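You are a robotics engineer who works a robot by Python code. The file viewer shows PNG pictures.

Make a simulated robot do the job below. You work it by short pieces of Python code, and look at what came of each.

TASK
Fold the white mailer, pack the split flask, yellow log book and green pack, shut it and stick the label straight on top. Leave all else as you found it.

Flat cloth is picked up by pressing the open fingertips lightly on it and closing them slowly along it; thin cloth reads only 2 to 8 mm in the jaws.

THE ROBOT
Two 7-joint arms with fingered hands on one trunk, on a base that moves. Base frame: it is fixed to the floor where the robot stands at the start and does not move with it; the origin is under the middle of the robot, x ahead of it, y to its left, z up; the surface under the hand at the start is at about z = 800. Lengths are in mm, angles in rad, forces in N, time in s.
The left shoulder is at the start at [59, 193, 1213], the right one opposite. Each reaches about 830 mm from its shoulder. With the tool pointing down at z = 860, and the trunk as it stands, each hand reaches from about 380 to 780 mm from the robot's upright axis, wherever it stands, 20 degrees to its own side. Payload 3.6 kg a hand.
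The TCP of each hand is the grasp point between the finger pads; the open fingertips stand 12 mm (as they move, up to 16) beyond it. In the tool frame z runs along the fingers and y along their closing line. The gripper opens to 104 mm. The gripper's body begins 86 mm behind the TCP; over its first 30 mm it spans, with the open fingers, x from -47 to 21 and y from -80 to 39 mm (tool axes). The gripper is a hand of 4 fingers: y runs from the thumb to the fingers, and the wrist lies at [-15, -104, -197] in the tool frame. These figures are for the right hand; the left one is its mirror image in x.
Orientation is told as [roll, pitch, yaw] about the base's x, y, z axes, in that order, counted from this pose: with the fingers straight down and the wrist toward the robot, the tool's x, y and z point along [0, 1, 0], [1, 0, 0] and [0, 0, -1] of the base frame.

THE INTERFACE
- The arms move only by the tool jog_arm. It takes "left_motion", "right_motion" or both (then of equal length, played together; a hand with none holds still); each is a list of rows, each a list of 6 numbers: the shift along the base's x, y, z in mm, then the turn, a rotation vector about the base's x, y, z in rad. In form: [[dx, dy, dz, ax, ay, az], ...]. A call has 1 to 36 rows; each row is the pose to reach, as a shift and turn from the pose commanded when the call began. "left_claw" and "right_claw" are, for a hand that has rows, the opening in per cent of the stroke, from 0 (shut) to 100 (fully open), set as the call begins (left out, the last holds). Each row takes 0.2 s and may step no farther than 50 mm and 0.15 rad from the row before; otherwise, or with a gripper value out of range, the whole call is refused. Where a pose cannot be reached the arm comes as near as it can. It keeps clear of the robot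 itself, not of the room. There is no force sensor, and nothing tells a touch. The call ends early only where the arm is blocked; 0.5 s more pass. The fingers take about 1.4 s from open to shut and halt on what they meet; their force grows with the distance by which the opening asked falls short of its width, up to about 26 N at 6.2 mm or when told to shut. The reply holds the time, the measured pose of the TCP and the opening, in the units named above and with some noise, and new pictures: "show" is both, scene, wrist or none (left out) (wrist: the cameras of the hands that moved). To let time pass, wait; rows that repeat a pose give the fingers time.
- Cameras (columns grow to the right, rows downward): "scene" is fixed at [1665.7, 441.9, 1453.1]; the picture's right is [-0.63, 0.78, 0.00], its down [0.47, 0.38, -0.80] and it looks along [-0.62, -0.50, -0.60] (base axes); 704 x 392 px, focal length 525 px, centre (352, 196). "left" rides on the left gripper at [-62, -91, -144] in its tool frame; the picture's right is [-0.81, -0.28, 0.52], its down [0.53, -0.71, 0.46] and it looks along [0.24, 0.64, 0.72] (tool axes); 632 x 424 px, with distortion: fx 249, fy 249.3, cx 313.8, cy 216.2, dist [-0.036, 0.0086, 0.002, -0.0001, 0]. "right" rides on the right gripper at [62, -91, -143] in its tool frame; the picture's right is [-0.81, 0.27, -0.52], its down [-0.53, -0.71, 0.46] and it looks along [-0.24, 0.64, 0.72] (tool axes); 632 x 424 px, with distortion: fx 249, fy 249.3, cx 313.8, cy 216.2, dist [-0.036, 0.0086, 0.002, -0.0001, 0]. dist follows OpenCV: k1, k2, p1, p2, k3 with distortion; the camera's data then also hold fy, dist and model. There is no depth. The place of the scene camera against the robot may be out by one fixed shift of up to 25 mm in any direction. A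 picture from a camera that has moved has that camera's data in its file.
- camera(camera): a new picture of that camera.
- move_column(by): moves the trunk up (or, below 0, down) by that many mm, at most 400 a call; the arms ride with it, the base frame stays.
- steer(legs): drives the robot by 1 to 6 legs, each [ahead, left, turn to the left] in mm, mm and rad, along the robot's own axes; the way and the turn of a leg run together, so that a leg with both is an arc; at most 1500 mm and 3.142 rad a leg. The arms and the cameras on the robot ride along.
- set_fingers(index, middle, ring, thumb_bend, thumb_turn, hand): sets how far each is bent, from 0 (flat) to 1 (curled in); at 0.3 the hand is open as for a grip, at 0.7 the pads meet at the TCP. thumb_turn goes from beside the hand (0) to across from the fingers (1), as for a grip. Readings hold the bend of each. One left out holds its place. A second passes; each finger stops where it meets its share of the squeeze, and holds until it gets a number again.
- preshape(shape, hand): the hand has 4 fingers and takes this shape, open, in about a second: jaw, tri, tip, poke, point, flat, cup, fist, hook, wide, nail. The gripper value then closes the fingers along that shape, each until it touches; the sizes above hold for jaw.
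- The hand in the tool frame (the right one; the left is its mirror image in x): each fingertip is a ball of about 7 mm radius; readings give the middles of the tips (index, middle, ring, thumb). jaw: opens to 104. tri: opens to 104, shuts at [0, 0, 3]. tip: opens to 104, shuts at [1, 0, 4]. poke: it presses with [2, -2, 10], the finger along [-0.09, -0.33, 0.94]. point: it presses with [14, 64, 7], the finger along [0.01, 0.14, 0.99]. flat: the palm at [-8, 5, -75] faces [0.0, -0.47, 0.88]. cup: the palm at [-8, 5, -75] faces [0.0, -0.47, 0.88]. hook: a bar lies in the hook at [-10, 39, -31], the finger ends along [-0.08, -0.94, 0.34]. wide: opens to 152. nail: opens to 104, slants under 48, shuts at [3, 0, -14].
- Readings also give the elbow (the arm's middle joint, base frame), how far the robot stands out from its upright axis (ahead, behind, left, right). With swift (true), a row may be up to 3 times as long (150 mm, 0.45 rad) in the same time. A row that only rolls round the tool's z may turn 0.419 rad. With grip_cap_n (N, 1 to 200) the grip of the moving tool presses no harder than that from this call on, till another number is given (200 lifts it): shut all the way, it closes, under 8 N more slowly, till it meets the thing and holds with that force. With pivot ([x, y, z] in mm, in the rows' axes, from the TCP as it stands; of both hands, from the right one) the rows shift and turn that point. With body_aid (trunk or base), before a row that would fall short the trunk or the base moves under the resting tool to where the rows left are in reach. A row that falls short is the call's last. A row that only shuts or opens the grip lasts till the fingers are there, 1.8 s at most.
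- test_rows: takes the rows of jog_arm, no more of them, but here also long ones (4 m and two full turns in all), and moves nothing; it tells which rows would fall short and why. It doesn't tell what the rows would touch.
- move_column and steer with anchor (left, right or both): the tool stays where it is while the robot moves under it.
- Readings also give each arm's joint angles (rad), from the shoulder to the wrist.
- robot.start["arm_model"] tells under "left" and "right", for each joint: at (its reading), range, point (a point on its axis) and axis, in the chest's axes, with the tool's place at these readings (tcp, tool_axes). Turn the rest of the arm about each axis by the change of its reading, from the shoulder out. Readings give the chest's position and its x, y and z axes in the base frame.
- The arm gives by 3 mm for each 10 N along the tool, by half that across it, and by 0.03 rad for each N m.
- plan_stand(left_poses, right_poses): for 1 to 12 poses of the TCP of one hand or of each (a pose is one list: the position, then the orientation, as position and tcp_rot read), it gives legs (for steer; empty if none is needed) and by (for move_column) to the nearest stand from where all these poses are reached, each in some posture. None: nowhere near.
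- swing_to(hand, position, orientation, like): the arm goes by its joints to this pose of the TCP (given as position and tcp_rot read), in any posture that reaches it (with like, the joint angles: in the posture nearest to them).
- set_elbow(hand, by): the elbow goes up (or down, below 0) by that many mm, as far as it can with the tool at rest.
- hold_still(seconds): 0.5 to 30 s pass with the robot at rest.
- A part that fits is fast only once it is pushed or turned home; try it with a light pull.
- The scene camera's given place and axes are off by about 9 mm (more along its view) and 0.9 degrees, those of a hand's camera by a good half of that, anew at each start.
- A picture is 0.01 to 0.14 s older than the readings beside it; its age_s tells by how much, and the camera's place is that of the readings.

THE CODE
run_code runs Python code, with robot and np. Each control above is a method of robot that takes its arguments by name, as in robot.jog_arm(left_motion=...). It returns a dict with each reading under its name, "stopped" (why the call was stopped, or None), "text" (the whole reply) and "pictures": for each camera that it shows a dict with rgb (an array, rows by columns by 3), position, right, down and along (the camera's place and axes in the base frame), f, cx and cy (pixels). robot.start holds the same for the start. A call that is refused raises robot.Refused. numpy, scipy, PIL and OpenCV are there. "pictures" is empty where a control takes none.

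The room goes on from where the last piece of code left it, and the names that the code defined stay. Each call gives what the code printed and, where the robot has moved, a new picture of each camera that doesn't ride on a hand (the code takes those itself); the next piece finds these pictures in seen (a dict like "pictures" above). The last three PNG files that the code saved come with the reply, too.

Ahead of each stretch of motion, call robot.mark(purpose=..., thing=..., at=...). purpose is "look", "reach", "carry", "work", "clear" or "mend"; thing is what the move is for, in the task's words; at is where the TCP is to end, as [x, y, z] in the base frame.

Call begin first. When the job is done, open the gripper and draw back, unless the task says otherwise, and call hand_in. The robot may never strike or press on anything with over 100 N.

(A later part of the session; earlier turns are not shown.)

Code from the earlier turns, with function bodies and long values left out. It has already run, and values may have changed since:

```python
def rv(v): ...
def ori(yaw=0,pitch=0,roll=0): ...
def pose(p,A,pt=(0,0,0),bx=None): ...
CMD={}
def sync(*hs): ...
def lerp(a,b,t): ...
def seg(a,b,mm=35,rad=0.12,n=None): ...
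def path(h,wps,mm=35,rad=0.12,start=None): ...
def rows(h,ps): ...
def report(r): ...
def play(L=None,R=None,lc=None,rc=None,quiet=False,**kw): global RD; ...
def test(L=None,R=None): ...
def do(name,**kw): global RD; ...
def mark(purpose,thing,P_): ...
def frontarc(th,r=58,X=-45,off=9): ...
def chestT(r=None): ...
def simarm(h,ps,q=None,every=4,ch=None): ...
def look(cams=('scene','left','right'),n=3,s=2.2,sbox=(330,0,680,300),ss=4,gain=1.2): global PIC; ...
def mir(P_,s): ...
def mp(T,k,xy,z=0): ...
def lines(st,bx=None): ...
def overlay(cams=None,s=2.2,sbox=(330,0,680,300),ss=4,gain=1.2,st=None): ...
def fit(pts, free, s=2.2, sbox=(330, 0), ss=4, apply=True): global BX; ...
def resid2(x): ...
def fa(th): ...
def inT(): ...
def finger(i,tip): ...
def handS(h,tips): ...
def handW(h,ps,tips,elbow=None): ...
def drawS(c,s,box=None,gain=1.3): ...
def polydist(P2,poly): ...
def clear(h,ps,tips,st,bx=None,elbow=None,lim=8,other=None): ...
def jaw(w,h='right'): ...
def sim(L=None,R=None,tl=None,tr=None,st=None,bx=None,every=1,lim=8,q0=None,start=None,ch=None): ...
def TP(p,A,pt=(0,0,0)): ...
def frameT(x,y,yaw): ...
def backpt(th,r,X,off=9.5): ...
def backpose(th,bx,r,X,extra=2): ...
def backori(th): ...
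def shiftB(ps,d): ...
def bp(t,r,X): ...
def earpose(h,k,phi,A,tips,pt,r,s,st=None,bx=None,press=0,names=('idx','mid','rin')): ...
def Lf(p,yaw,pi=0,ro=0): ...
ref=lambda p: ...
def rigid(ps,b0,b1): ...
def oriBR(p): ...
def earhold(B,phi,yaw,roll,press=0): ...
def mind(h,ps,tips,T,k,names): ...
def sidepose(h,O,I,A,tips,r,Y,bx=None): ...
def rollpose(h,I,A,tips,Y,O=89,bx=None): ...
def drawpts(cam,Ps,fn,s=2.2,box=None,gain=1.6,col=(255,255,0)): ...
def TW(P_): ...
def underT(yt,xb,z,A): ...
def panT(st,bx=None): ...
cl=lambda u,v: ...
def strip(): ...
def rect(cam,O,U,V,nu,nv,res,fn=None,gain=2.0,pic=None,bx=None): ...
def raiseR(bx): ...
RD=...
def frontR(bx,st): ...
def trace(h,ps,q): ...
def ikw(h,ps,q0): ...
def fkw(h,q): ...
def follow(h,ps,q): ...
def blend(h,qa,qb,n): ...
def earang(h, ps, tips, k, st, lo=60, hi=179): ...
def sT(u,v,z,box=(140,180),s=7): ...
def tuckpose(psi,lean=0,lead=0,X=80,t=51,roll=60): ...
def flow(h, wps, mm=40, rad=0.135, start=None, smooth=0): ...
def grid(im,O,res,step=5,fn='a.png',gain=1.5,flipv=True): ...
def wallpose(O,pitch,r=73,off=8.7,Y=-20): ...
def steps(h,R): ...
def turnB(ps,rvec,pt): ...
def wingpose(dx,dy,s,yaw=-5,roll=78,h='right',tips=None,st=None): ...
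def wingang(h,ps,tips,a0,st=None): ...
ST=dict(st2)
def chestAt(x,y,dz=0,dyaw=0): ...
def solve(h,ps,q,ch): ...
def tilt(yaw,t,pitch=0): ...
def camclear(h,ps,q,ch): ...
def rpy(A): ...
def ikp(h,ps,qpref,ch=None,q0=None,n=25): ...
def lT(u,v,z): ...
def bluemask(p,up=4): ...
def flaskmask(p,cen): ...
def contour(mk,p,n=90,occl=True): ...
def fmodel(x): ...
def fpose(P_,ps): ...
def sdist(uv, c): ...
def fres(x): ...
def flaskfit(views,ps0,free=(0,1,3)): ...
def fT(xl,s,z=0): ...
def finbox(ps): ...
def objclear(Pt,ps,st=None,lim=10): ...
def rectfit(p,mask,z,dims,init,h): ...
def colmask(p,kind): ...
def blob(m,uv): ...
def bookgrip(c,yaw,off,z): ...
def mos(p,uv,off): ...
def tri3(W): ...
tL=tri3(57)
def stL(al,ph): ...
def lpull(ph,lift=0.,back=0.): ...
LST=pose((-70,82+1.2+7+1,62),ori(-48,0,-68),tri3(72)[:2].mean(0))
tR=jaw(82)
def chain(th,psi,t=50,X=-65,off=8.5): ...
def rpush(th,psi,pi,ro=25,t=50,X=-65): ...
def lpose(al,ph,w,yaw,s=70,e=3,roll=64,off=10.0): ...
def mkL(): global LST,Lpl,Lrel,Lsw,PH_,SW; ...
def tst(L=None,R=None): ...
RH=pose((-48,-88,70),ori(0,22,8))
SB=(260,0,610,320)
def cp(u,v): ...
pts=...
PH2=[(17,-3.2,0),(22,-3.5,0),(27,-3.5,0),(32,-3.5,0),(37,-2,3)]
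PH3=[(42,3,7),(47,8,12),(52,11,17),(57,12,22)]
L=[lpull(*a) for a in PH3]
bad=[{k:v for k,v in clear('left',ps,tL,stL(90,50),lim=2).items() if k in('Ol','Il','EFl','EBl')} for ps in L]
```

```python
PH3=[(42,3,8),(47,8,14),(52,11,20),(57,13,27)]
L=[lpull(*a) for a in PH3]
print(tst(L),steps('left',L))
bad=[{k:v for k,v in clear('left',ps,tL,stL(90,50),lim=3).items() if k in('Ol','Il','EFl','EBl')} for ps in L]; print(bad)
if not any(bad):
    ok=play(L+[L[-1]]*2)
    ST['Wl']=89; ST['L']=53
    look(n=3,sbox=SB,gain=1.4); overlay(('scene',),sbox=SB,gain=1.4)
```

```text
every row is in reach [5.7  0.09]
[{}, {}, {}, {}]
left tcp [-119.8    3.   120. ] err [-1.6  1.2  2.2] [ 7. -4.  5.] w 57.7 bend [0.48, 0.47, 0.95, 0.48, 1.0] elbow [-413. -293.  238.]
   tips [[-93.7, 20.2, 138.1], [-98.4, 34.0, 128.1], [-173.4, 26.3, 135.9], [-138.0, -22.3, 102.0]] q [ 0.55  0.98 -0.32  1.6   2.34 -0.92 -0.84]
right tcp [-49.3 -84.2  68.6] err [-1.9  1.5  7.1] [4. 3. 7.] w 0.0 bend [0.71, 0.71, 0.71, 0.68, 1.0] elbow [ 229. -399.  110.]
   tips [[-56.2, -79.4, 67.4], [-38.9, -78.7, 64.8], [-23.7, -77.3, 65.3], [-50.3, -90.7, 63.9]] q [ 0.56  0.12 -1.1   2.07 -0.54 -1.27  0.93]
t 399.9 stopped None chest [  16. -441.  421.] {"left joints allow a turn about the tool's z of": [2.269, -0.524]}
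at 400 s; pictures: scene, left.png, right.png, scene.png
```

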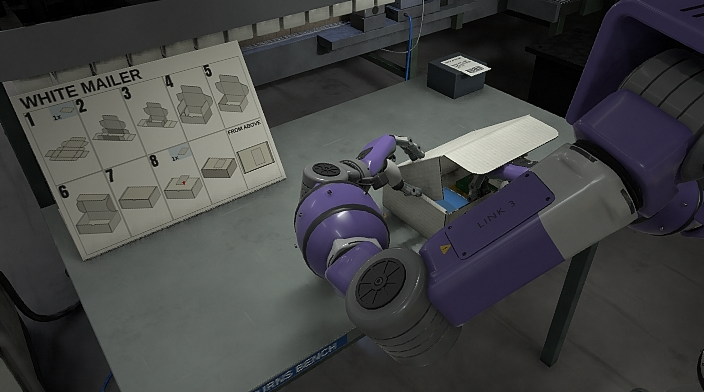

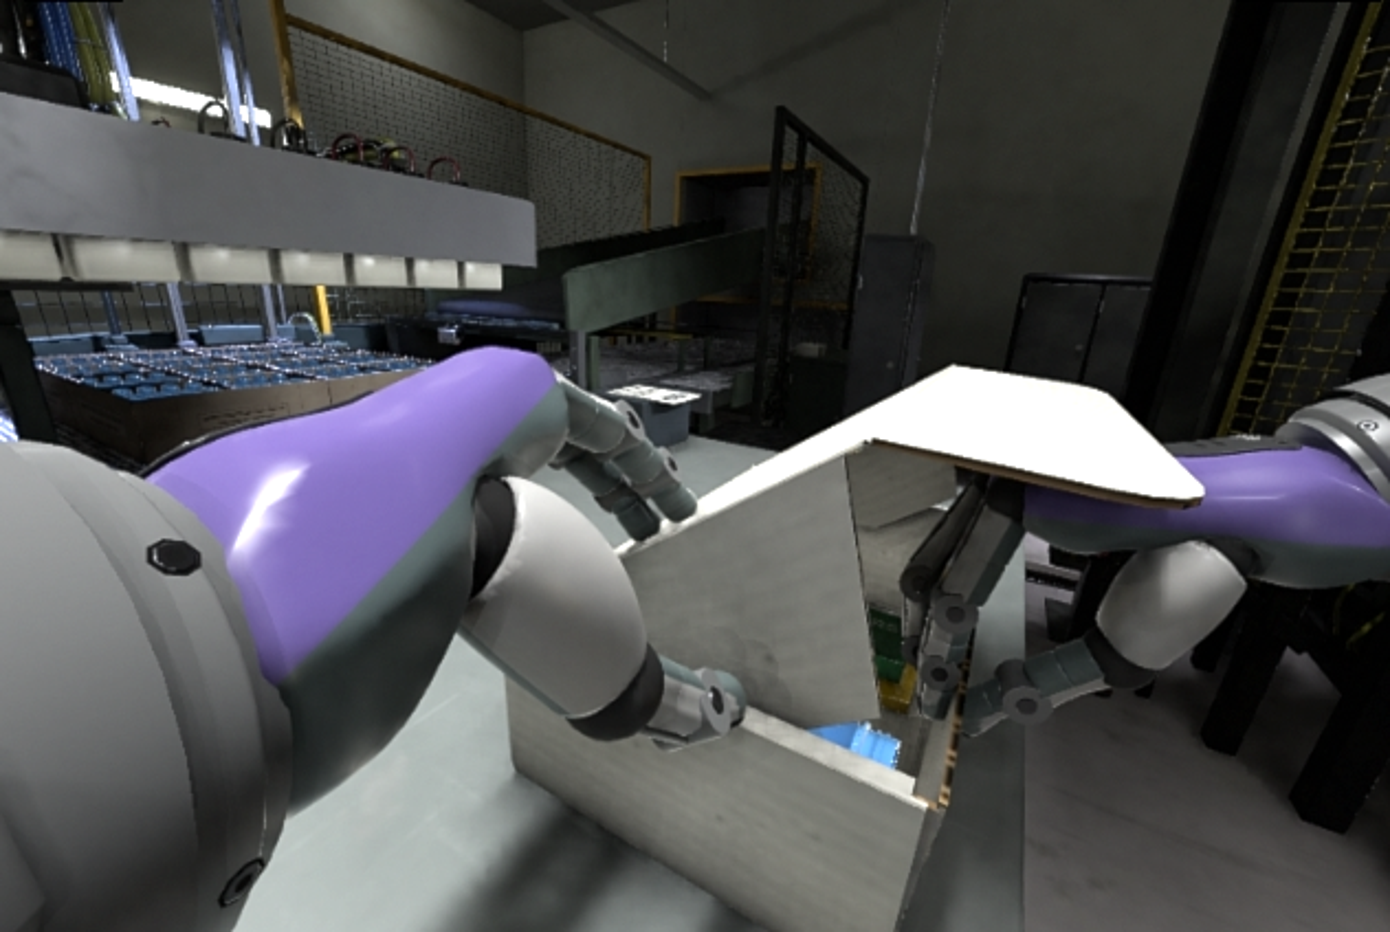

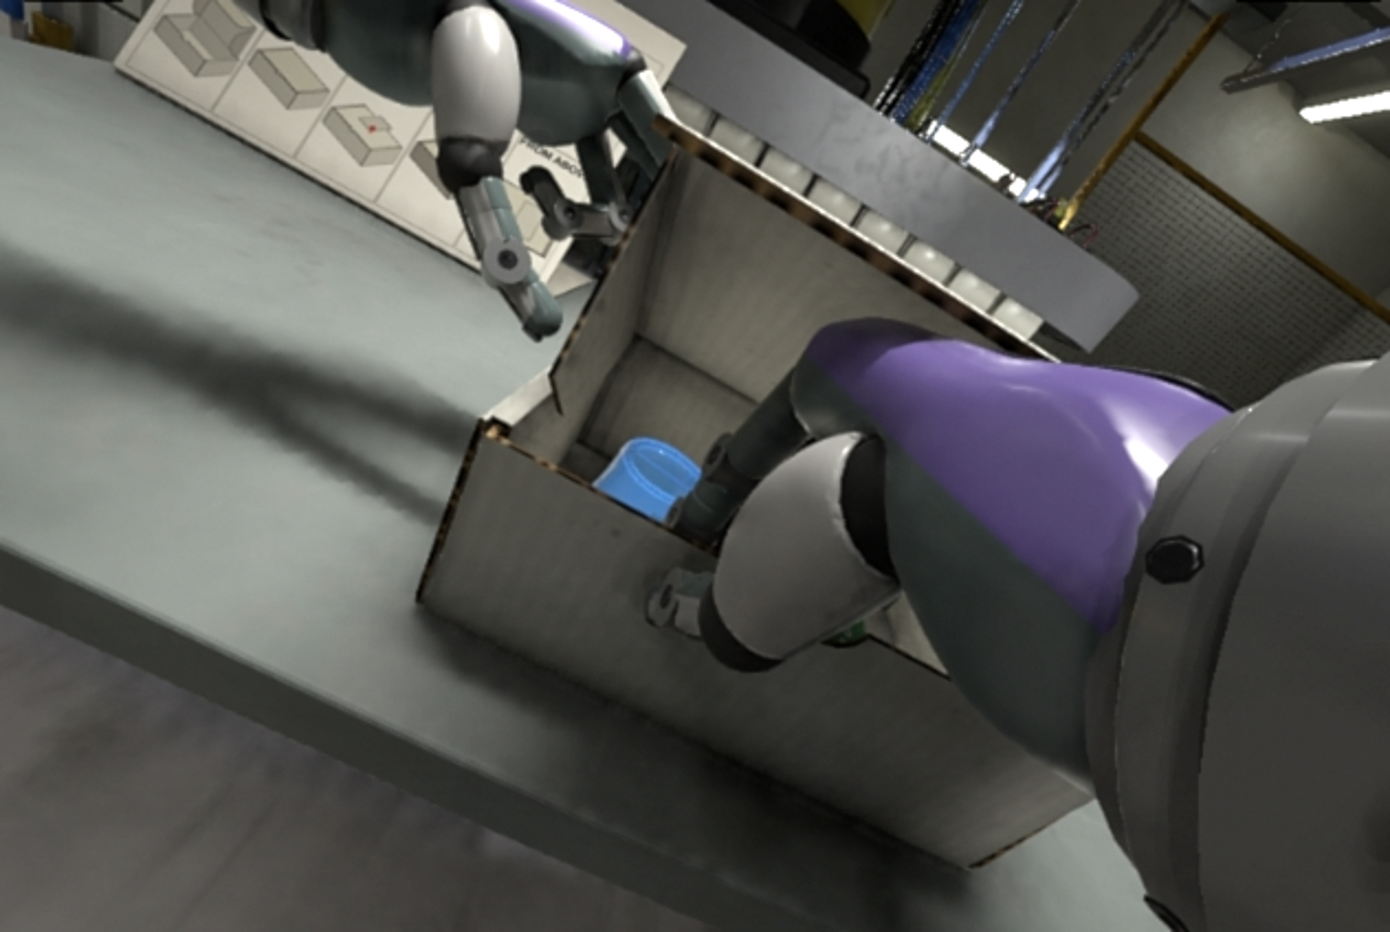

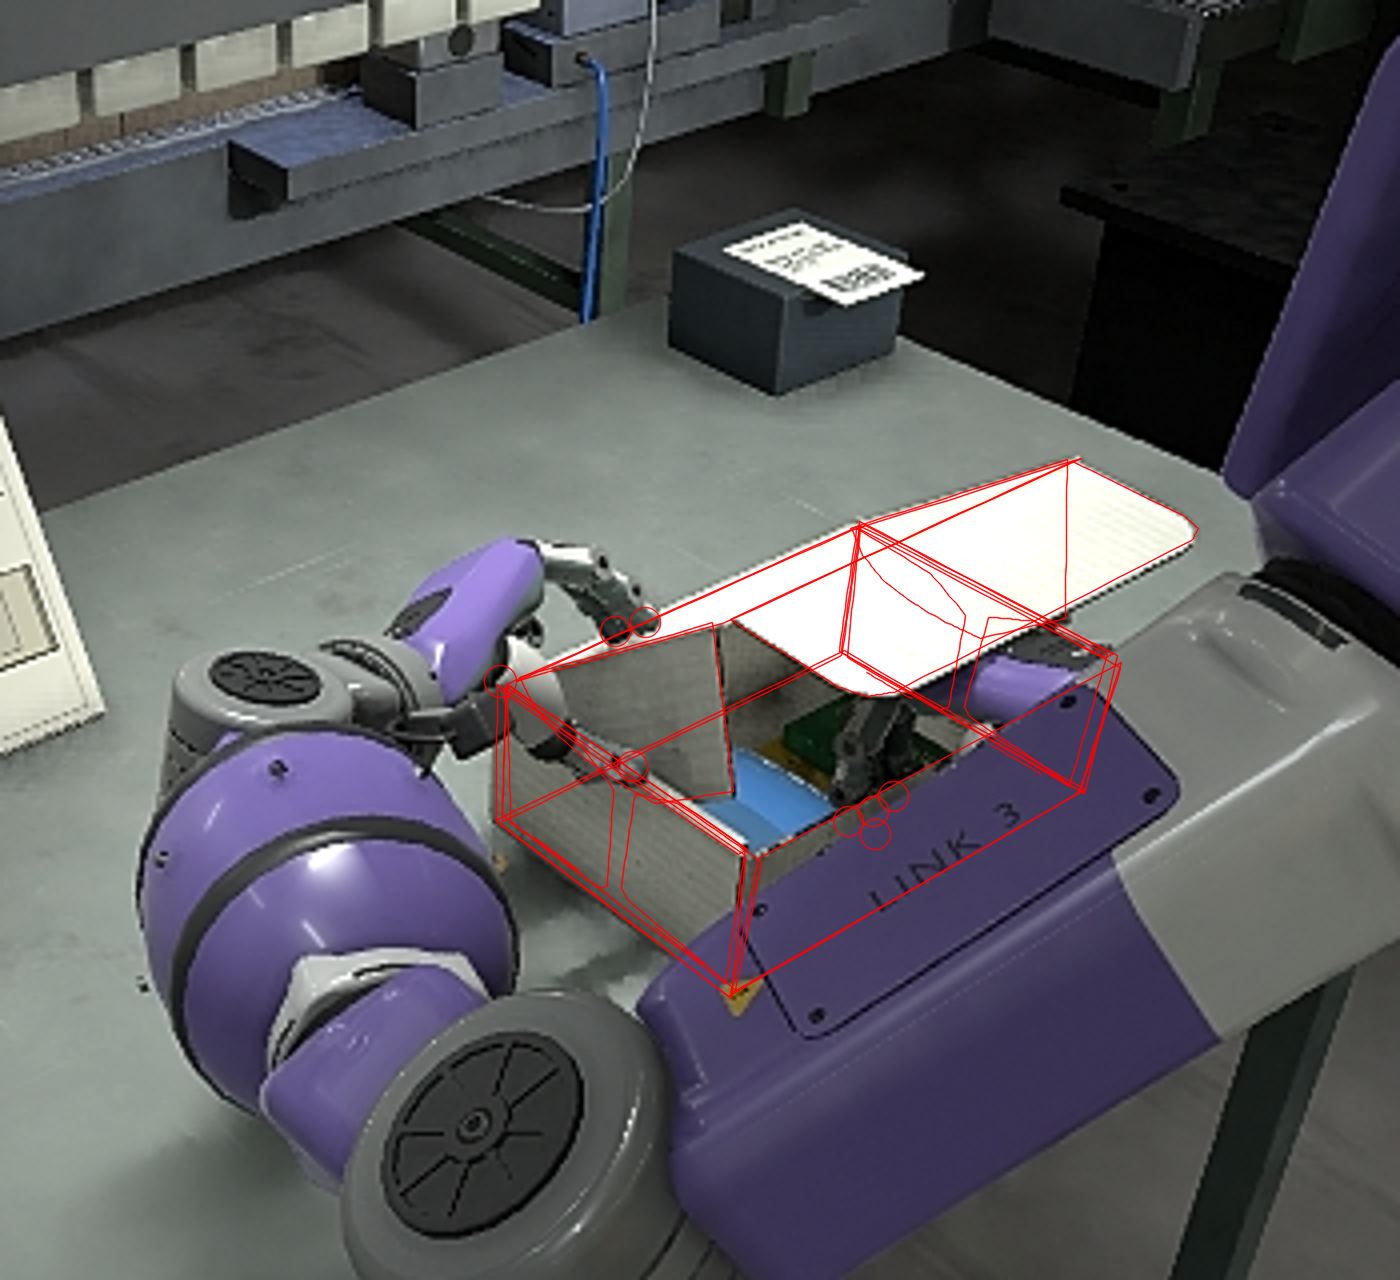

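```python
PH4=[(51,13,23),(45,13,18),(38,13,13),(31,13,8),(24,13,3)]
L=[lpull(*a) for a in PH4]
print(tst(L),steps('left',L))
mark('reach','white mailer',LST)
ok=play(L)
ST['L']=35
look(('scene','right'),n=3,sbox=SB,gain=1.4); overlay(('scene',),sbox=SB,gain=1.4)
```

```text
every row is in reach [9.21 0.04]
left tcp [-118.4   35.1  145.4] err [-0.2  0.3  0.6] [-1. -4. -0.] w 57.0 bend [0.48, 0.49, 0.95, 0.48, 1.0] elbow [-402. -254.  250.]
   tips [[-92.0, 54.8, 162.0], [-99.7, 66.3, 149.5], [-171.9, 61.0, 157.3], [-137.6, 6.1, 130.8]] q [ 0.78  0.96 -0.44  1.47  2.29 -1.02 -0.61]
right tcp [-49.3 -83.9  68.6] err [-2.   1.8  7.1] [4. 3. 7.] w 0.0 bend [0.71, 0.71, 0.71, 0.68, 1.0] elbow [ 229. -399.  110.]
   tips [[-56.3, -79.1, 67.4], [-39.0, -78.4, 64.8], [-21.6, -78.2, 65.6], [-49.6, -90.3, 63.6]] q [ 0.56  0.12 -1.1   2.07 -0.54 -1.27  0.93]
t 402.0 stopped None chest [  16. -441.  421.] {"left joints allow a turn about the tool's z of": [1.222, -3.316]}
at 402 s; pictures: scene, right.png, scene.png
```

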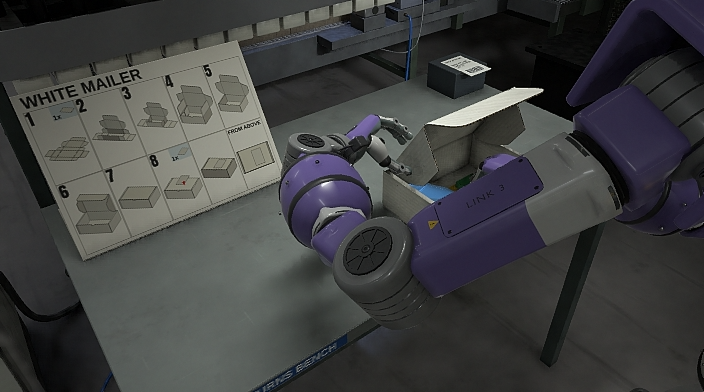

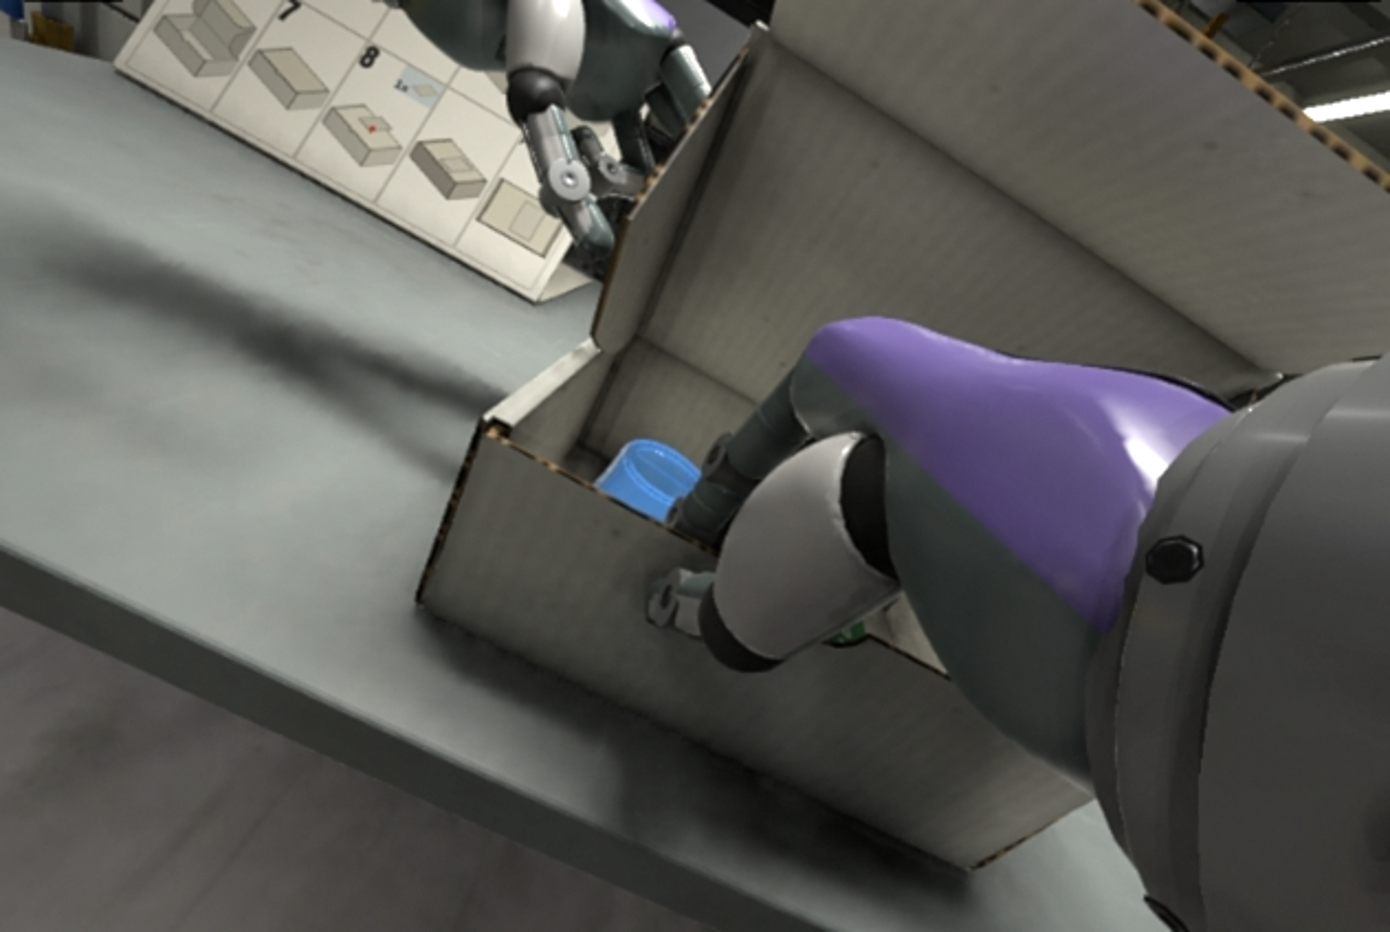

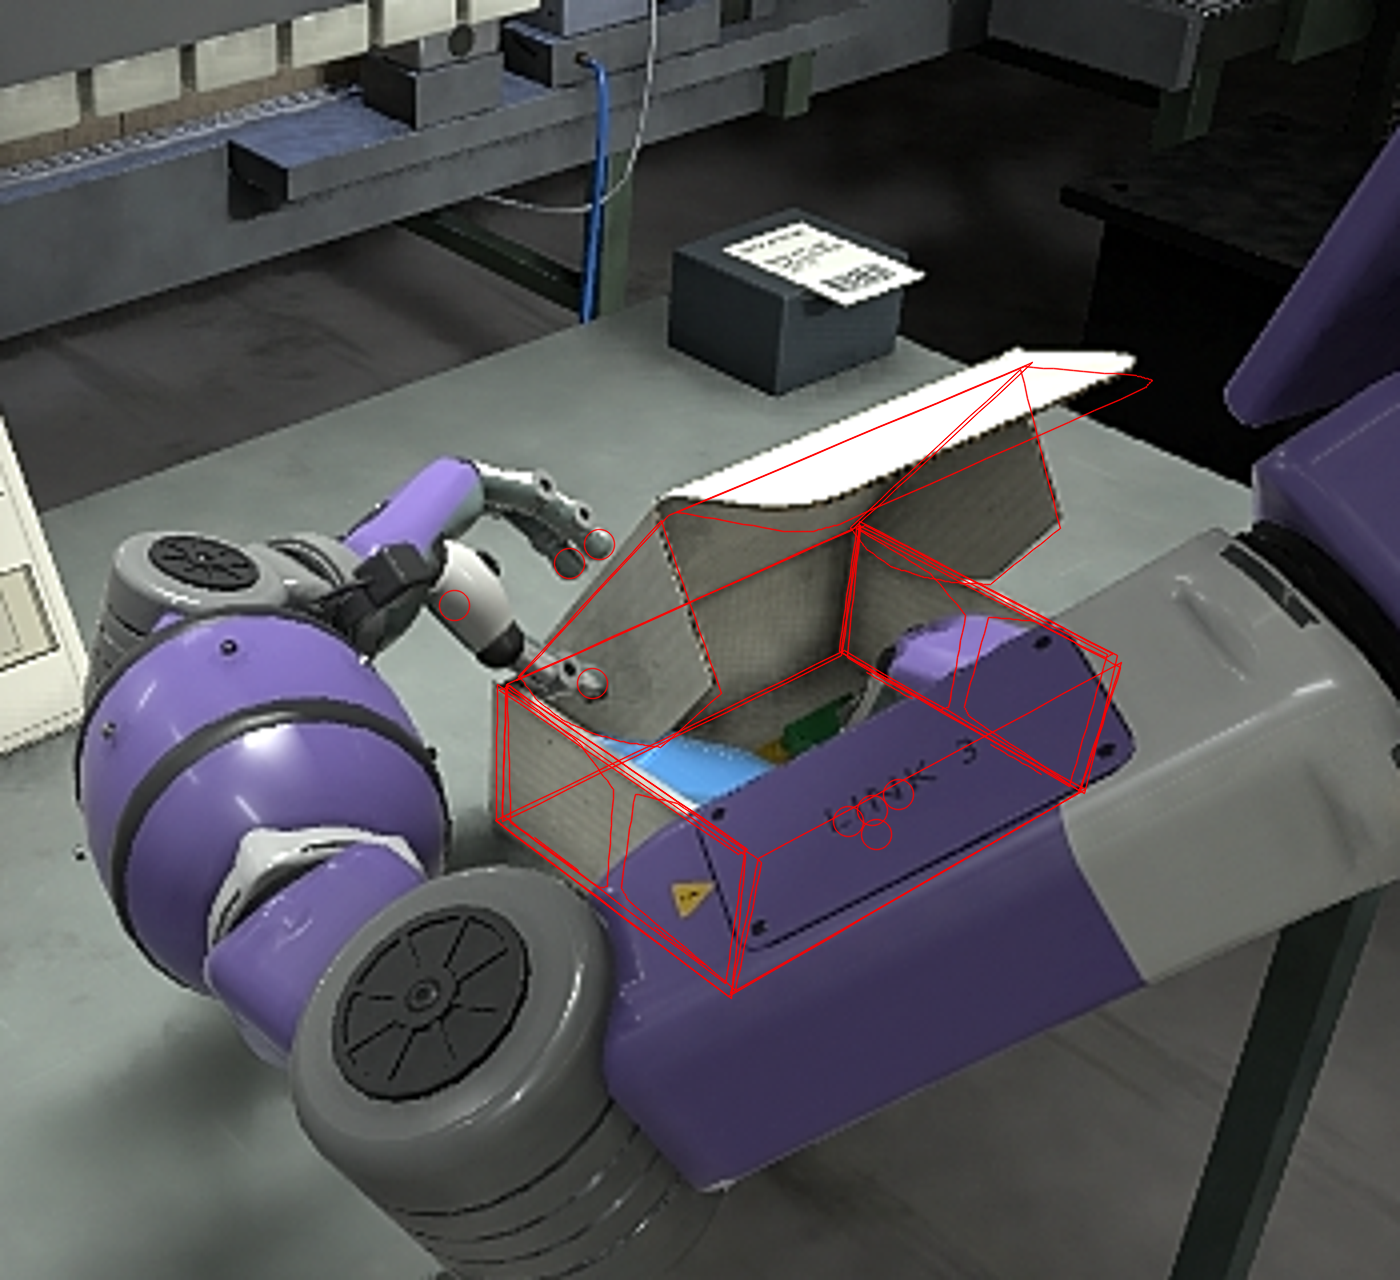

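```python
ST['L']=32.5
t68=tri3(68); fm=t68[:2].mean(0)
AS=rv([np.radians(-6),0,0])@ori(-31,0,-58)
LST=pose((-102,82+1.2+7+1.0,58),AS,fm)
Ls=flow('left',[pose((-100,92,135),rv([np.radians(5),0,0])@ori(-33,0,-61),fm)+(30,),pose((-103,103,88),AS,fm)+(30,),shiftB(LST,(0,9,4))+(20,),LST+(6,)])
def rpush(th,psi,pi,t,ro=22,X=-82,off=8.5): return pose(chain(th,psi,t,X,off)[0],ori(0,pi,ro),tR[3])
R0_=rpush(57.5,38.5,8,57); Rv=shiftB(R0_,(0,-2,16))
R1=[shiftB(RH,(0,1.5,-1)),shiftB(RH,(0,1.5,0))]
Rw=flow('right',[shiftB(RH,(0,0,40))+(25,),pose((-60,-112,150),ori(0,12,8))+(40,),pose((-70,-132,225),ori(0,4,10))+(42,),pose((-76,-118,282),ori(0,2,16))+(42,)],start=R1[-1])
Rx=flow('right',[pose((-80,-50,290),ori(0,6,22))+(40,),Rv+(30,)],start=Rw[-1])
print(len(Ls),len(Rw),len(Rx)); print(tst(L=Ls)); print(tst(R=R1+Rw+Rx+[R0_]))
nw=len(Rw)
q=sim(L=Ls,R=Rw+Rx+[R0_],tl=t68,tr=lambda i:jaw(36) if i<nw else tR,lim=14)
print(q)
```

```text
7 7 4
every row is in reach
every row is in reach
0  L q4=1.4 q6=-1.1 {} R q4=2.1 q6=-1.4 {F: th6:11o}
1  L q4=1.3 q6=-1.1 {} R q4=2.2 q6=-1.5 {}
2  L q4=1.2 q6=-1.2 {} R q4=2.2 q6=-1.7 {}
3  L q4=1.1 q6=-1.2 {B: idx6:13o, L: idx6:13o, Ol: th6:9o, Il: th6:14i} R q4=2.3 q6=-1.9 {T: mid1:10i}
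4  L q4=1.0 q6=-1.2 {B: idx6:9o, L: idx6:11o, EBl: th6:12o, Ol: th6:7o, Il: th6:12i} R IK3 q4=2.3 q6=-2.0 {T: mid2:-3i}
5  L q4=1.0 q6=-1.2 {B: idx6:5o, L: idx6:12o, EBl: th6:12o, Ol: th6:7o, Il: th6:12i} R IK25 q4=2.3 q6=-2.0 {T: mid4:5o}
6  L q4=1.0 q6=-1.2 {B: idx6:-1o, L: idx6:12i, EBl: th6:12o, Ol: th6:7o, Il: th6:12i} R IK39 q4=2.3 q6=-2.0 {}
7  L q4=1.0 q6=-1.2 {B: idx6:-1o, L: idx6:12i, EBl: th6:12o, Ol: th6:7o, Il: th6:12i} R IK23 q4=2.2 q6=-2.0 {}
8  L q4=1.0 q6=-1.2 {B: idx6:-1o, L: idx6:12i, EBl: th6:12o, Ol: th6:7o, Il: th6:12i} R IK5 q4=2.1 q6=-2.0 {}
9  L q4=1.0 q6=-1.2 {B: idx6:-1o, L: idx6:12i, EBl: th6:12o, Ol: th6:7o, Il: th6:12i} R q4=2.0 q6=-1.9 {}
10  L q4=1.0 q6=-1.2 {B: idx6:-1o, L: idx6:12i, EBl: th6:12o, Ol: th6:7o, Il: th6:12i} R q4=2.0 q6=-1.8 {T: th6:12o}
11  L q4=1.0 q6=-1.2 {B: idx6:-1o, L: idx6:12i, EBl: th6:12o, Ol: th6:7o, Il: th6:12i} R q4=2.0 q6=-1.8 {T: th6:-3o}
{'left': array([ 1.01,  0.81, -0.68,  1.05,  2.17, -1.19, -0.33]), 'right': array([ 1.01, -0.32, -0.68,  1.98, -0.02, -1.78,  0.72])}
at 402 s; pictures: scene
```

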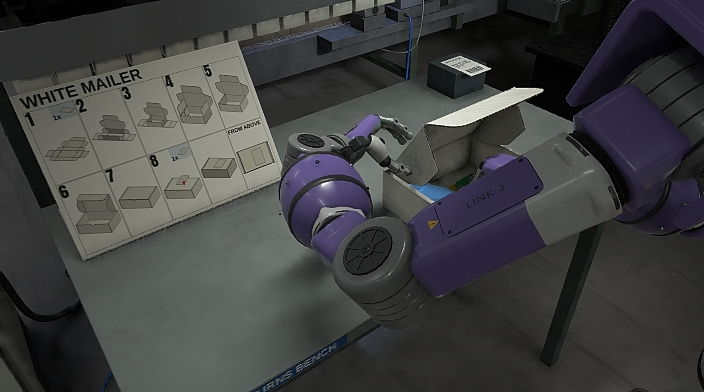

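```python
R0_=rpush(57.5,38.5,10,57,ro=26); Rv=shiftB(R0_,(0,-2,15))
Rw=flow('right',[shiftB(RH,(0,0,38))+(25,),pose((-66,-114,145),ori(0,20,12))+(40,),pose((-88,-130,215),ori(0,18,20))+(42,),pose((-92,-118,262),ori(0,16,26))+(42,)],start=R1[-1])
Rx=flow('right',[pose((-84,-62,284),ori(0,12,26))+(40,),Rv+(30,)],start=Rw[-1])
print(len(Ls),len(Rw),len(Rx)); print(tst(R=R1+Rw+Rx+[R0_]))
nw=len(Rw)
Rd=flow('right',Rw+Rx,mm=14,start=R1[-1]); nd=len(flow('right',Rw,mm=14,start=R1[-1]))
q=sim(L=[LST],R=Rd,tl=t68,tr=lambda i:jaw(36) if i<nd else jaw(min(82,36+8*(i-nd))),lim=16)
```

```text
7 6 4
every row is in reach
0  L q4=1.0 q6=-1.2 {B: idx6:-1o, L: idx6:12i, EBl: th6:12o, Ol: th6:7o, Il: th6:12i} R q4=2.1 q6=-1.3 {F: th6:12o}
1  L q4=1.0 q6=-1.2 {B: idx6:-1o, L: idx6:12i, EBl: th6:12o, Ol: th6:7o, Il: th6:12i} R q4=2.1 q6=-1.4 {F: th6:12o}
2  L q4=1.0 q6=-1.2 {B: idx6:-1o, L: idx6:12i, EBl: th6:12o, Ol: th6:7o, Il: th6:12i} R q4=2.2 q6=-1.4 {}
3  L q4=1.0 q6=-1.2 {B: idx6:-1o, L: idx6:12i, EBl: th6:12o, Ol: th6:7o, Il: th6:12i} R q4=2.2 q6=-1.5 {}
4  L q4=1.0 q6=-1.2 {B: idx6:-1o, L: idx6:12i, EBl: th6:12o, Ol: th6:7o, Il: th6:12i} R q4=2.2 q6=-1.5 {}
5  L q4=1.0 q6=-1.2 {B: idx6:-1o, L: idx6:12i, EBl: th6:12o, Ol: th6:7o, Il: th6:12i} R q4=2.3 q6=-1.5 {}
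6  L q4=1.0 q6=-1.2 {B: idx6:-1o, L: idx6:12i, EBl: th6:12o, Ol: th6:7o, Il: th6:12i} R q4=2.3 q6=-1.6 {}
7  L q4=1.0 q6=-1.2 {B: idx6:-1o, L: idx6:12i, EBl: th6:12o, Ol: th6:7o, Il: th6:12i} R q4=2.3 q6=-1.6 {}
8  L q4=1.0 q6=-1.2 {B: idx6:-1o, L: idx6:12i, EBl: th6:12o, Ol: th6:7o, Il: th6:12i} R q4=2.3 q6=-1.6 {T: mid1:14i}
9  L q4=1.0 q6=-1.2 {B: idx6:-1o, L: idx6:12i, EBl: th6:12o, Ol: th6:7o, Il: th6:12i} R q4=2.3 q6=-1.7 {T: mid2:8i}
10  L q4=1.0 q6=-1.2 {B: idx6:-1o, L: idx6:12i, EBl: th6:12o, Ol: th6:7o, Il: th6:12i} R q4=2.4 q6=-1.7 {T: mid2:2i}
11  L q4=1.0 q6=-1.2 {B: idx6:-1o, L: idx6:12i, EBl: th6:12o, Ol: th6:7o, Il: th6:12i} R q4=2.4 q6=-1.7 {T: mid3:4i}
12  L q4=1.0 q6=-1.2 {B: idx6:-1o, L: idx6:12i, EBl: th6:12o, Ol: th6:7o, Il: th6:12i} R q4=2.4 q6=-1.7 {T: mid4:5i}
13  L q4=1.0 q6=-1.2 {B: idx6:-1o, L: idx6:12i, EBl: th6:12o, Ol: th6:7o, Il: th6:12i} R q4=2.4 q6=-1.8 {T: ring4:3o}
14  L q4=1.0 q6=-1.2 {B: idx6:-1o, L: idx6:12i, EBl: th6:12o, Ol: th6:7o, Il: th6:12i} R q4=2.4 q6=-1.8 {T: ring6:7o}
15  L q4=1.0 q6=-1.2 {B: idx6:-1o, L: idx6:12i, EBl: th6:12o, Ol: th6:7o, Il: th6:12i} R q4=2.4 q6=-1.8 {T: ring6:7o}
16  L q4=1.0 q6=-1.2 {B: idx6:-1o, L: idx6:12i, EBl: th6:12o, Ol: th6:7o, Il: th6:12i} R q4=2.3 q6=-1.8 {T: ring6:13o}
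17  L q4=1.0 q6=-1.2 {B: idx6:-1o, L: idx6:12i, EBl: th6:12o, Ol: th6:7o, Il: th6:12i} R q4=2.3 q6=-1.8 {}
18  L q4=1.0 q6=-1.2 {B: idx6:-1o, L: idx6:12i, EBl: th6:12o, Ol: th6:7o, Il: th6:12i} R q4=2.3 q6=-1.8 {}
19  L q4=1.0 q6=-1.2 {B: idx6:-1o, L: idx6:12i, EBl: th6:12o, Ol: th6:7o, Il: th6:12i} R q4=2.2 q6=-1.8 {}
20  L q4=1.0 q6=-1.2 {B: idx6:-1o, L: idx6:12i, EBl: th6:12o, Ol: th6:7o, Il: th6:12i} R q4=2.2 q6=-1.8 {}
21  L q4=1.0 q6=-1.2 {B: idx6:-1o, L: idx6:12i, EBl: th6:12o, Ol: th6:7o, Il: th6:12i} R q4=2.1 q6=-1.8 {T: th6:11o}
22  L q4=1.0 q6=-1.2 {B: idx6:-1o, L: idx6:12i, EBl: th6:12o, Ol: th6:7o, Il: th6:12i} R q4=2.1 q6=-1.8 {T: th6:9o}
23  L q4=1.0 q6=-1.2 {B: idx6:-1o, L: idx6:12i, EBl: th6:12o, Ol: th6:7o, Il: th6:12i} R q4=2.0 q6=-1.7 {T: th6:11o}
at 402 s; pictures: scene
```

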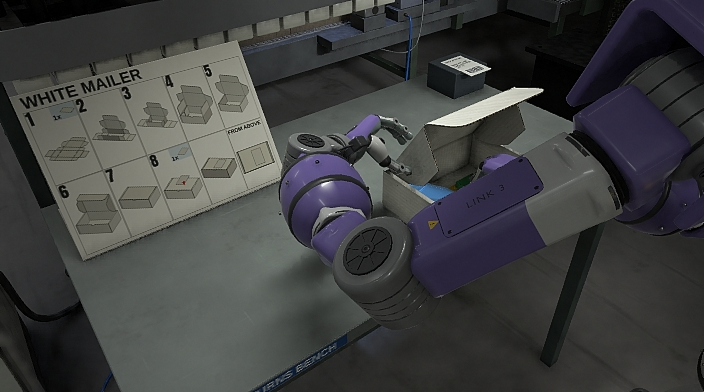

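```python
Rw=flow('right',[shiftB(RH,(0,0,36))+(25,),pose((-72,-117,145),ori(0,20,12))+(40,),pose((-104,-135,205),ori(0,18,19))+(42,),pose((-106,-128,245),ori(0,17,24))+(42,),pose((-100,-108,272),ori(0,15,26))+(42,)],start=R1[-1])
Rx=flow('right',[pose((-86,-62,284),ori(0,12,26))+(40,),Rv+(30,)],start=Rw[-1])
t1=tst(R=R1+Rw+Rx+[R0_]); print(len(Ls),len(Rw),len(Rx),t1)
Rd=flow('right',Rw,mm=8,start=R1[-1])
bad=[clear('right',ps,jaw(30),ST,lim=7) for ps in Rd[4:]]; print([b for b in bad if b])
if 'every' in t1 and not any(bad):
    mark('reach','white mailer',R0_)
    ok=play(R=R1+[R1[-1]],rc=28,quiet=True); print(RD['right_gripper_width'])
    if ok: ok=play(Ls,Rw,lc=65,quiet=True)
    if ok: ok=play(R=Rx,rc=79)
    look(n=3,sbox=SB,gain=1.4); overlay(sbox=SB,gain=1.4)
```

```text
7 7 4 every row is in reach
[]
21.4
left tcp [-125.8   57.5   62.6] err [ 0.1 -0.6 -0.9] [-1. -3.  3.] w 67.1 bend [0.44, 0.44, 0.95, 0.45, 1.0] elbow [-358. -209.  238.]
   tips [[-98.1, 89.0, 64.3], [-105.8, 91.9, 49.5], [-180.7, 82.7, 67.2], [-144.3, 20.6, 65.6]] q [ 1.01  0.82 -0.69  1.05  2.19 -1.18 -0.33]
right tcp [-79.6 -10.3 273.5] err [ 0.4 -0.7  0.2] [-1.  2.  2.] w 83.8 bend [0.38, 0.39, 0.39, 0.38, 0.98] elbow [ 244. -190.  246.]
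   tips [[-86.7, 36.7, 280.9], [-71.9, 38.3, 273.3], [-54.8, 39.1, 268.7], [-80.4, -59.0, 262.7]] q [ 1.38  0.05 -0.98  2.04  0.4  -1.64  1.28]
t 406.4 stopped None chest [  15. -439.  422.] {"right joints allow a turn about the tool's z of": [0.524, -4.014]}
at 406 s; pictures: scene, scene.png, left.png, right.png
```

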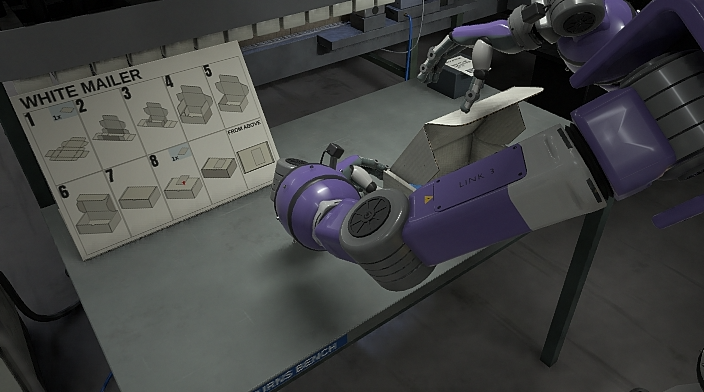

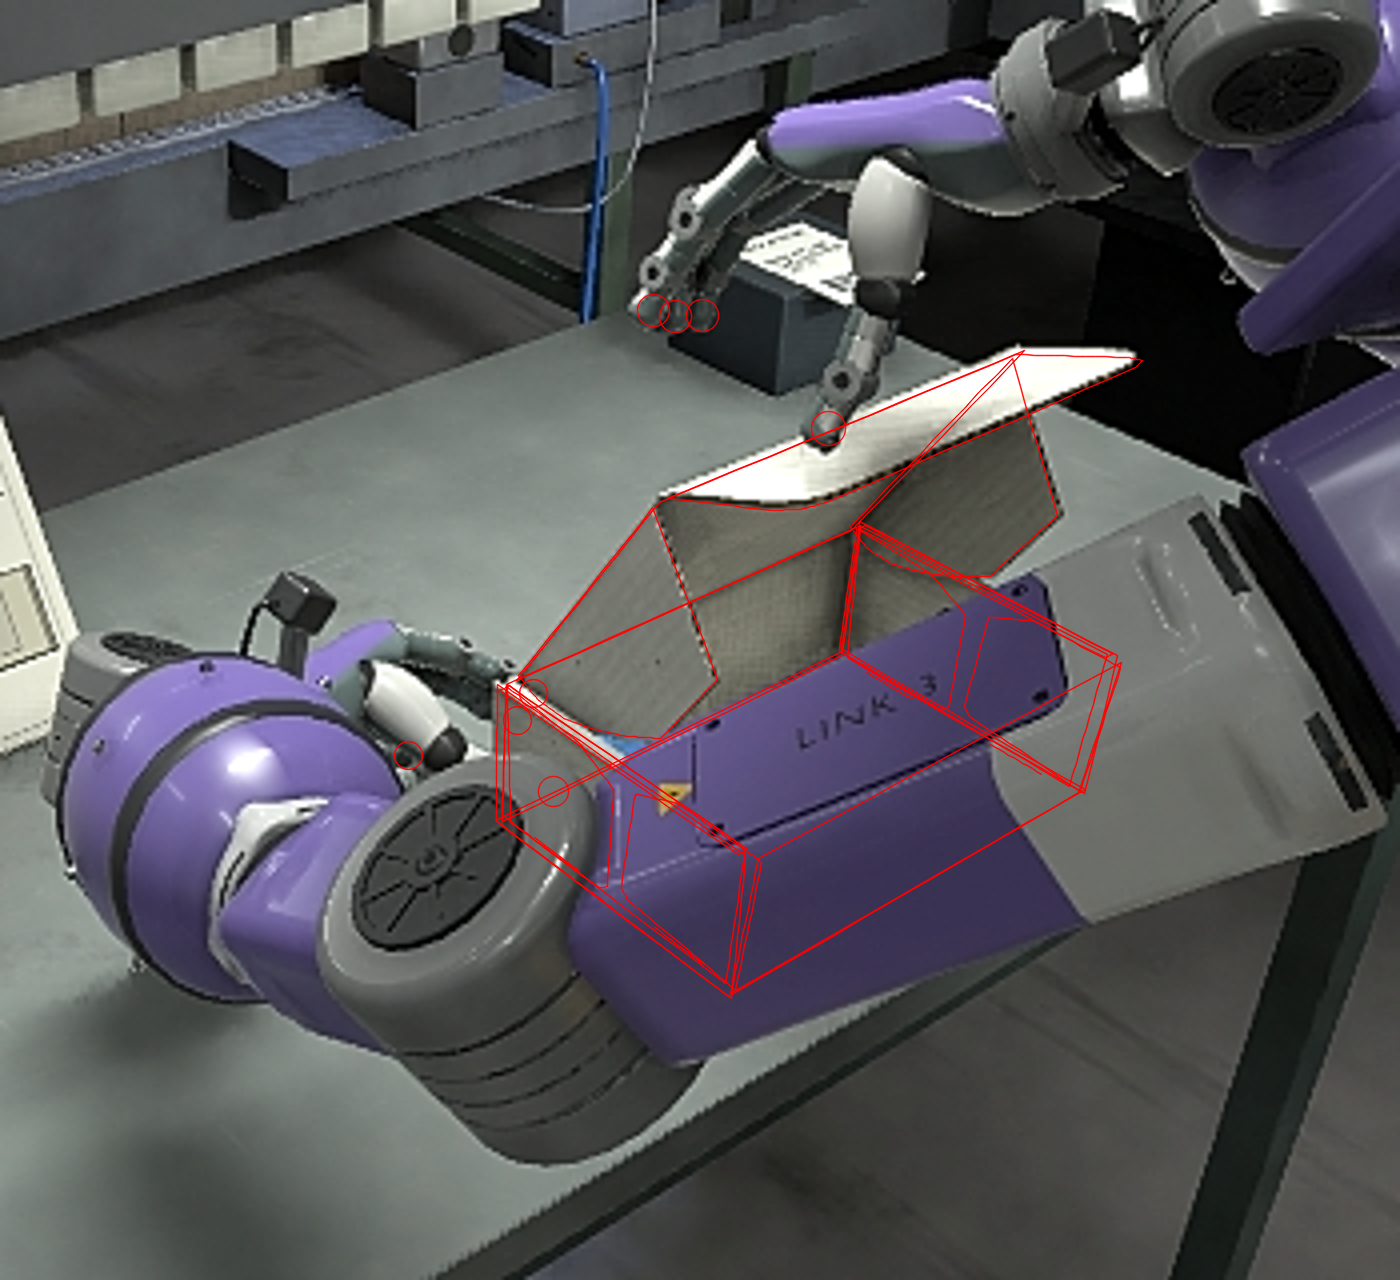

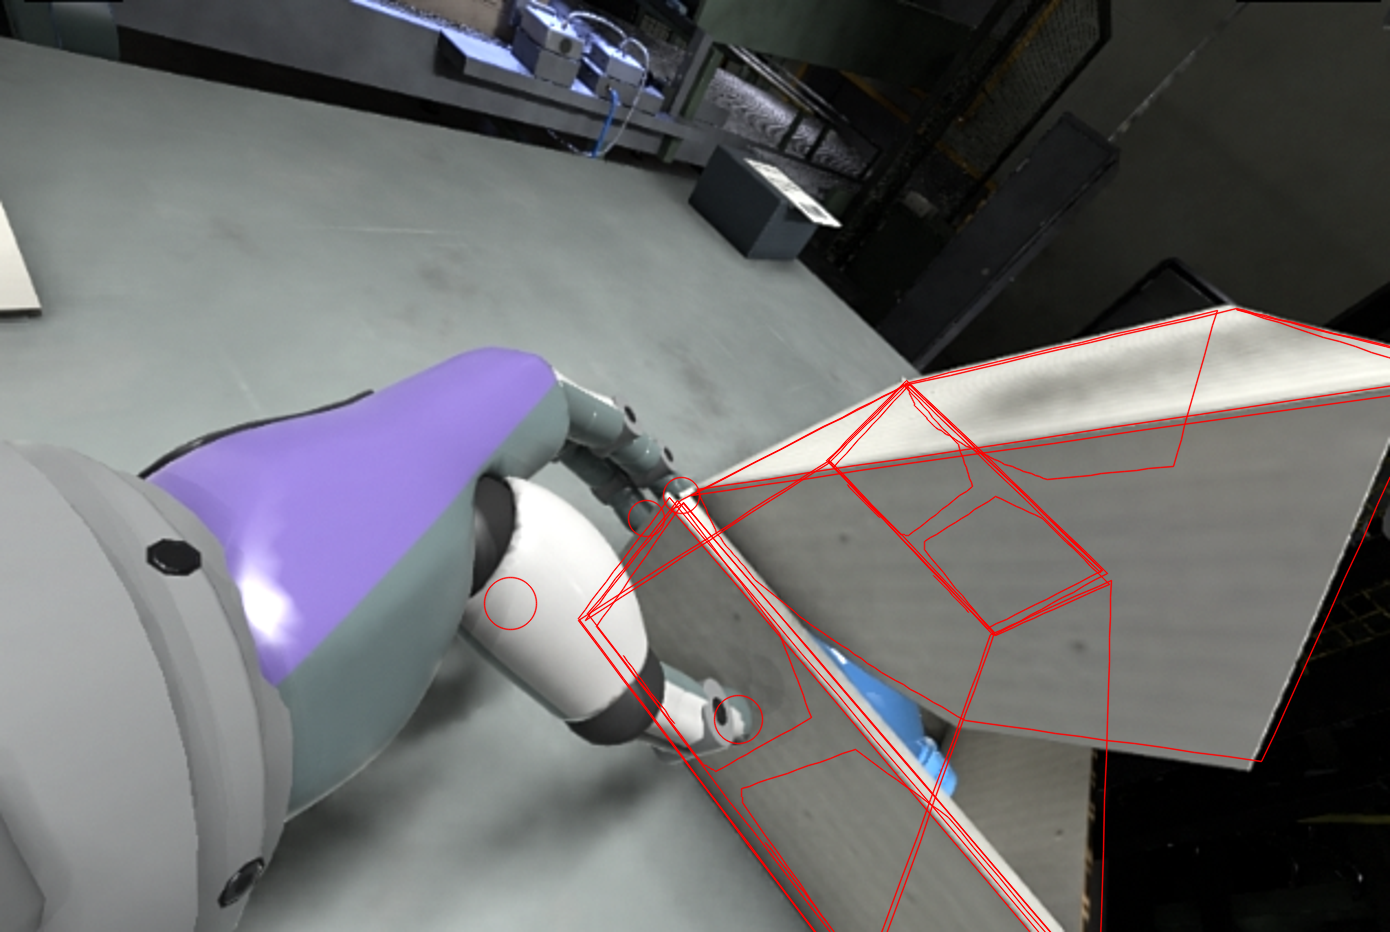

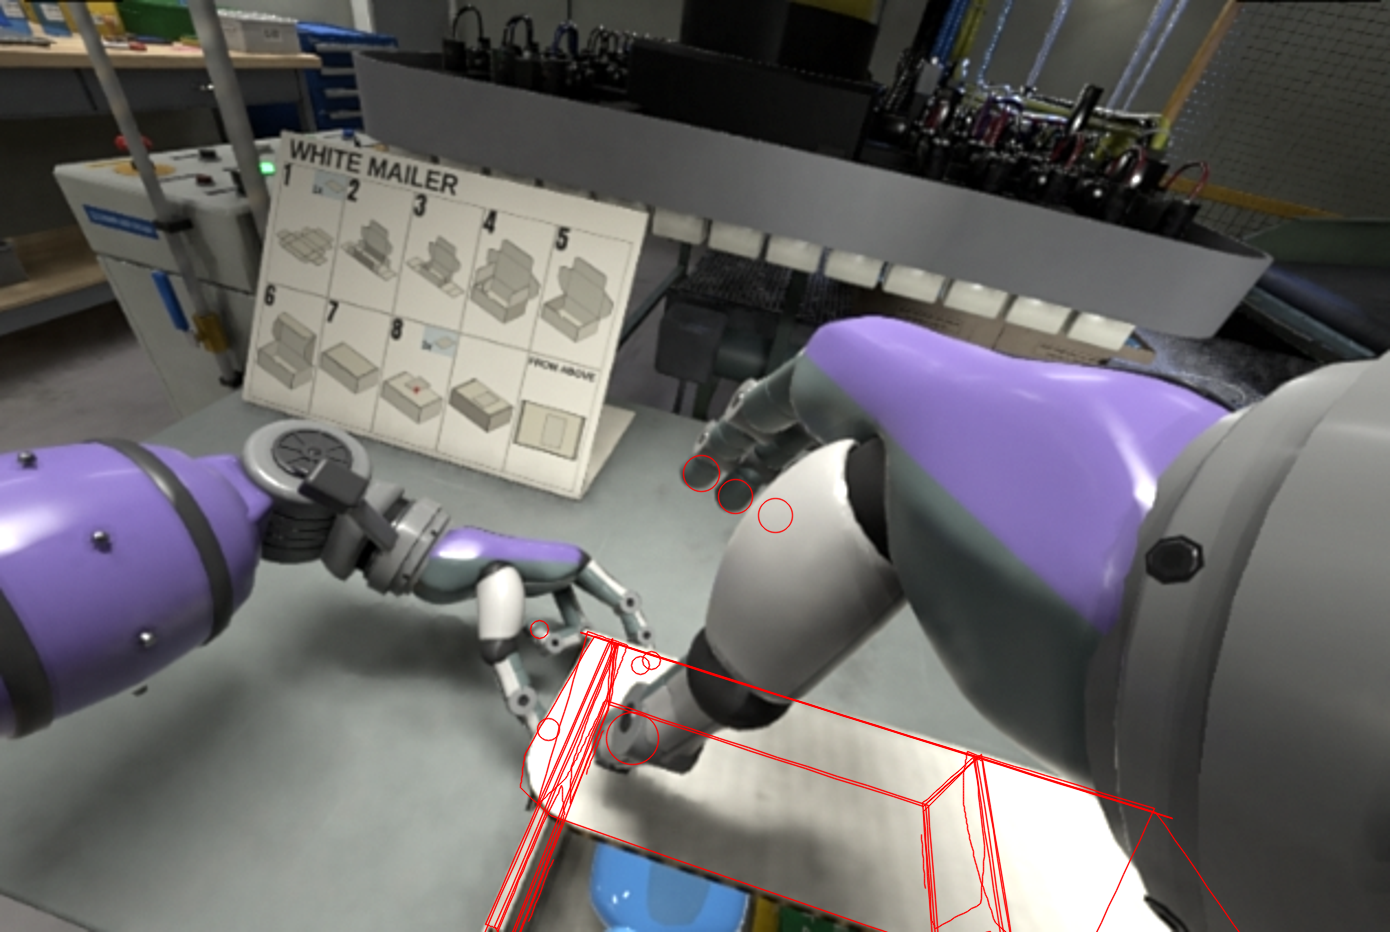

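```python
PU=[(57.5,38.5,10,57,0),(54,48,12,56,0),(50,60,15,55,0.5),(46,72,18,53.5,1.5),(42,84,22,52,2.5),(38,94,26,50.5,3.5),(34.5,101,29,49.5,4)]
def rp(a): return shiftB(rpush(*a[:4],ro=np.interp(a[0],[30,57],[18,26])),(0,a[4],0))
Rk=[rp(a) for a in PU]
R=flow('right',[Rk[0]+(9,)]+[p+(15,) for p in Rk[1:]])
print(len(R),tst(R=R+[rp((27,106,30,48,5)),rp((22,105,30,48,5))]))
sim(L=[LST],R=Rk+[rp((27,106,30,48,5)),rp((22,105,30,48,5))],tl=t68,tr=tR,st=lambda i:chain(*(PU+[(27,106),(22,105)])[i][:2])[1],lim=14)
mark('work','white mailer',rp((22,105,30,48,5)))
ok=play(R=R)
ST['L']=90-34.5; ST['T']=101
look(n=3,sbox=SB,gain=1.4); overlay(sbox=SB,gain=1.4)
```

```text
9 every row is in reach
0  L q4=1.1 q6=-1.2 {B: idx6:-1o, L: idx6:12i, EBl: th6:12o, Ol: th6:7o, Il: th6:12i} R q4=2.0 q6=-1.6 {T: th6:-3o}
1  L q4=1.1 q6=-1.2 {B: idx6:-1o, L: idx6:12i, EBl: th6:12o, Ol: th6:7o, Il: th6:12i} R q4=2.1 q6=-1.6 {T: th6:-3o}
2  L q4=1.1 q6=-1.2 {B: idx6:-1o, L: idx6:12i, EBl: th6:12o, Ol: th6:7o, Il: th6:12i} R q4=2.1 q6=-1.6 {T: th6:-3o}
3  L q4=1.1 q6=-1.2 {B: idx6:-1o, L: idx6:12i, EBl: th6:12o, Ol: th6:7o, Il: th6:12i} R q4=2.1 q6=-1.5 {T: th6:-3o}
4  L q4=1.1 q6=-1.2 {B: idx6:-1o, L: idx6:12i, EBl: th6:12o, Ol: th6:7o, Il: th6:12i} R q4=2.1 q6=-1.5 {T: th6:-4o}
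5  L q4=1.1 q6=-1.2 {B: idx6:-1o, L: idx6:12i, EBl: th6:12o, Ol: th6:7o, Il: th6:12i} R q4=2.1 q6=-1.4 {T: th6:-5o}
6  L q4=1.1 q6=-1.2 {B: idx6:-1o, L: idx6:12i, EBl: th6:12o, Ol: th6:7o, Il: th6:12i} R q4=2.1 q6=-1.4 {T: th6:-5o}
7  L q4=1.1 q6=-1.2 {B: idx6:-1o, L: idx6:12i, EBl: th6:12o, Ol: th6:7o, Il: th6:12i} R q4=2.1 q6=-1.4 {T: th6:-6o}
8  L q4=1.1 q6=-1.2 {B: idx6:-1o, L: idx6:12i, EBl: th6:12o, Ol: th6:7o, Il: th6:12i} R q4=2.0 q6=-1.3 {F: th6:9i, T: th6:-6o}
left tcp [-126.1   58.    63.1] err [-0.3 -0.1 -0.4] [-1. -1.  6.] w 69.0 bend [0.42, 0.44, 0.95, 0.44, 0.99] elbow [-358. -209.  238.]
   tips [[-96.5, 92.7, 65.2], [-105.1, 93.0, 50.3], [-181.1, 83.0, 67.9], [-145.2, 20.6, 65.8]] q [ 1.01  0.82 -0.69  1.05  2.19 -1.18 -0.33]
right tcp [-82.3 -35.5 162.5] err [-1.8 -3.   2.1] [-8. -1.  2.] w 83.1 bend [0.38, 0.39, 0.39, 0.38, 0.98] elbow [ 275. -250.  184.]
   tips [[-89.3, 7.1, 183.7], [-73.7, 10.1, 178.6], [-56.1, 11.4, 176.4], [-84.3, -79.9, 136.4]] q [ 1.14  0.18 -1.37  2.1  -0.26 -1.41  1.4 ]
t 408.7 stopped None chest [  15. -439.  422.] {"right joints allow a turn about the tool's z of": [1.222, -3.316]}
at 409 s; pictures: scene, scene.png, left.png, right.png
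```

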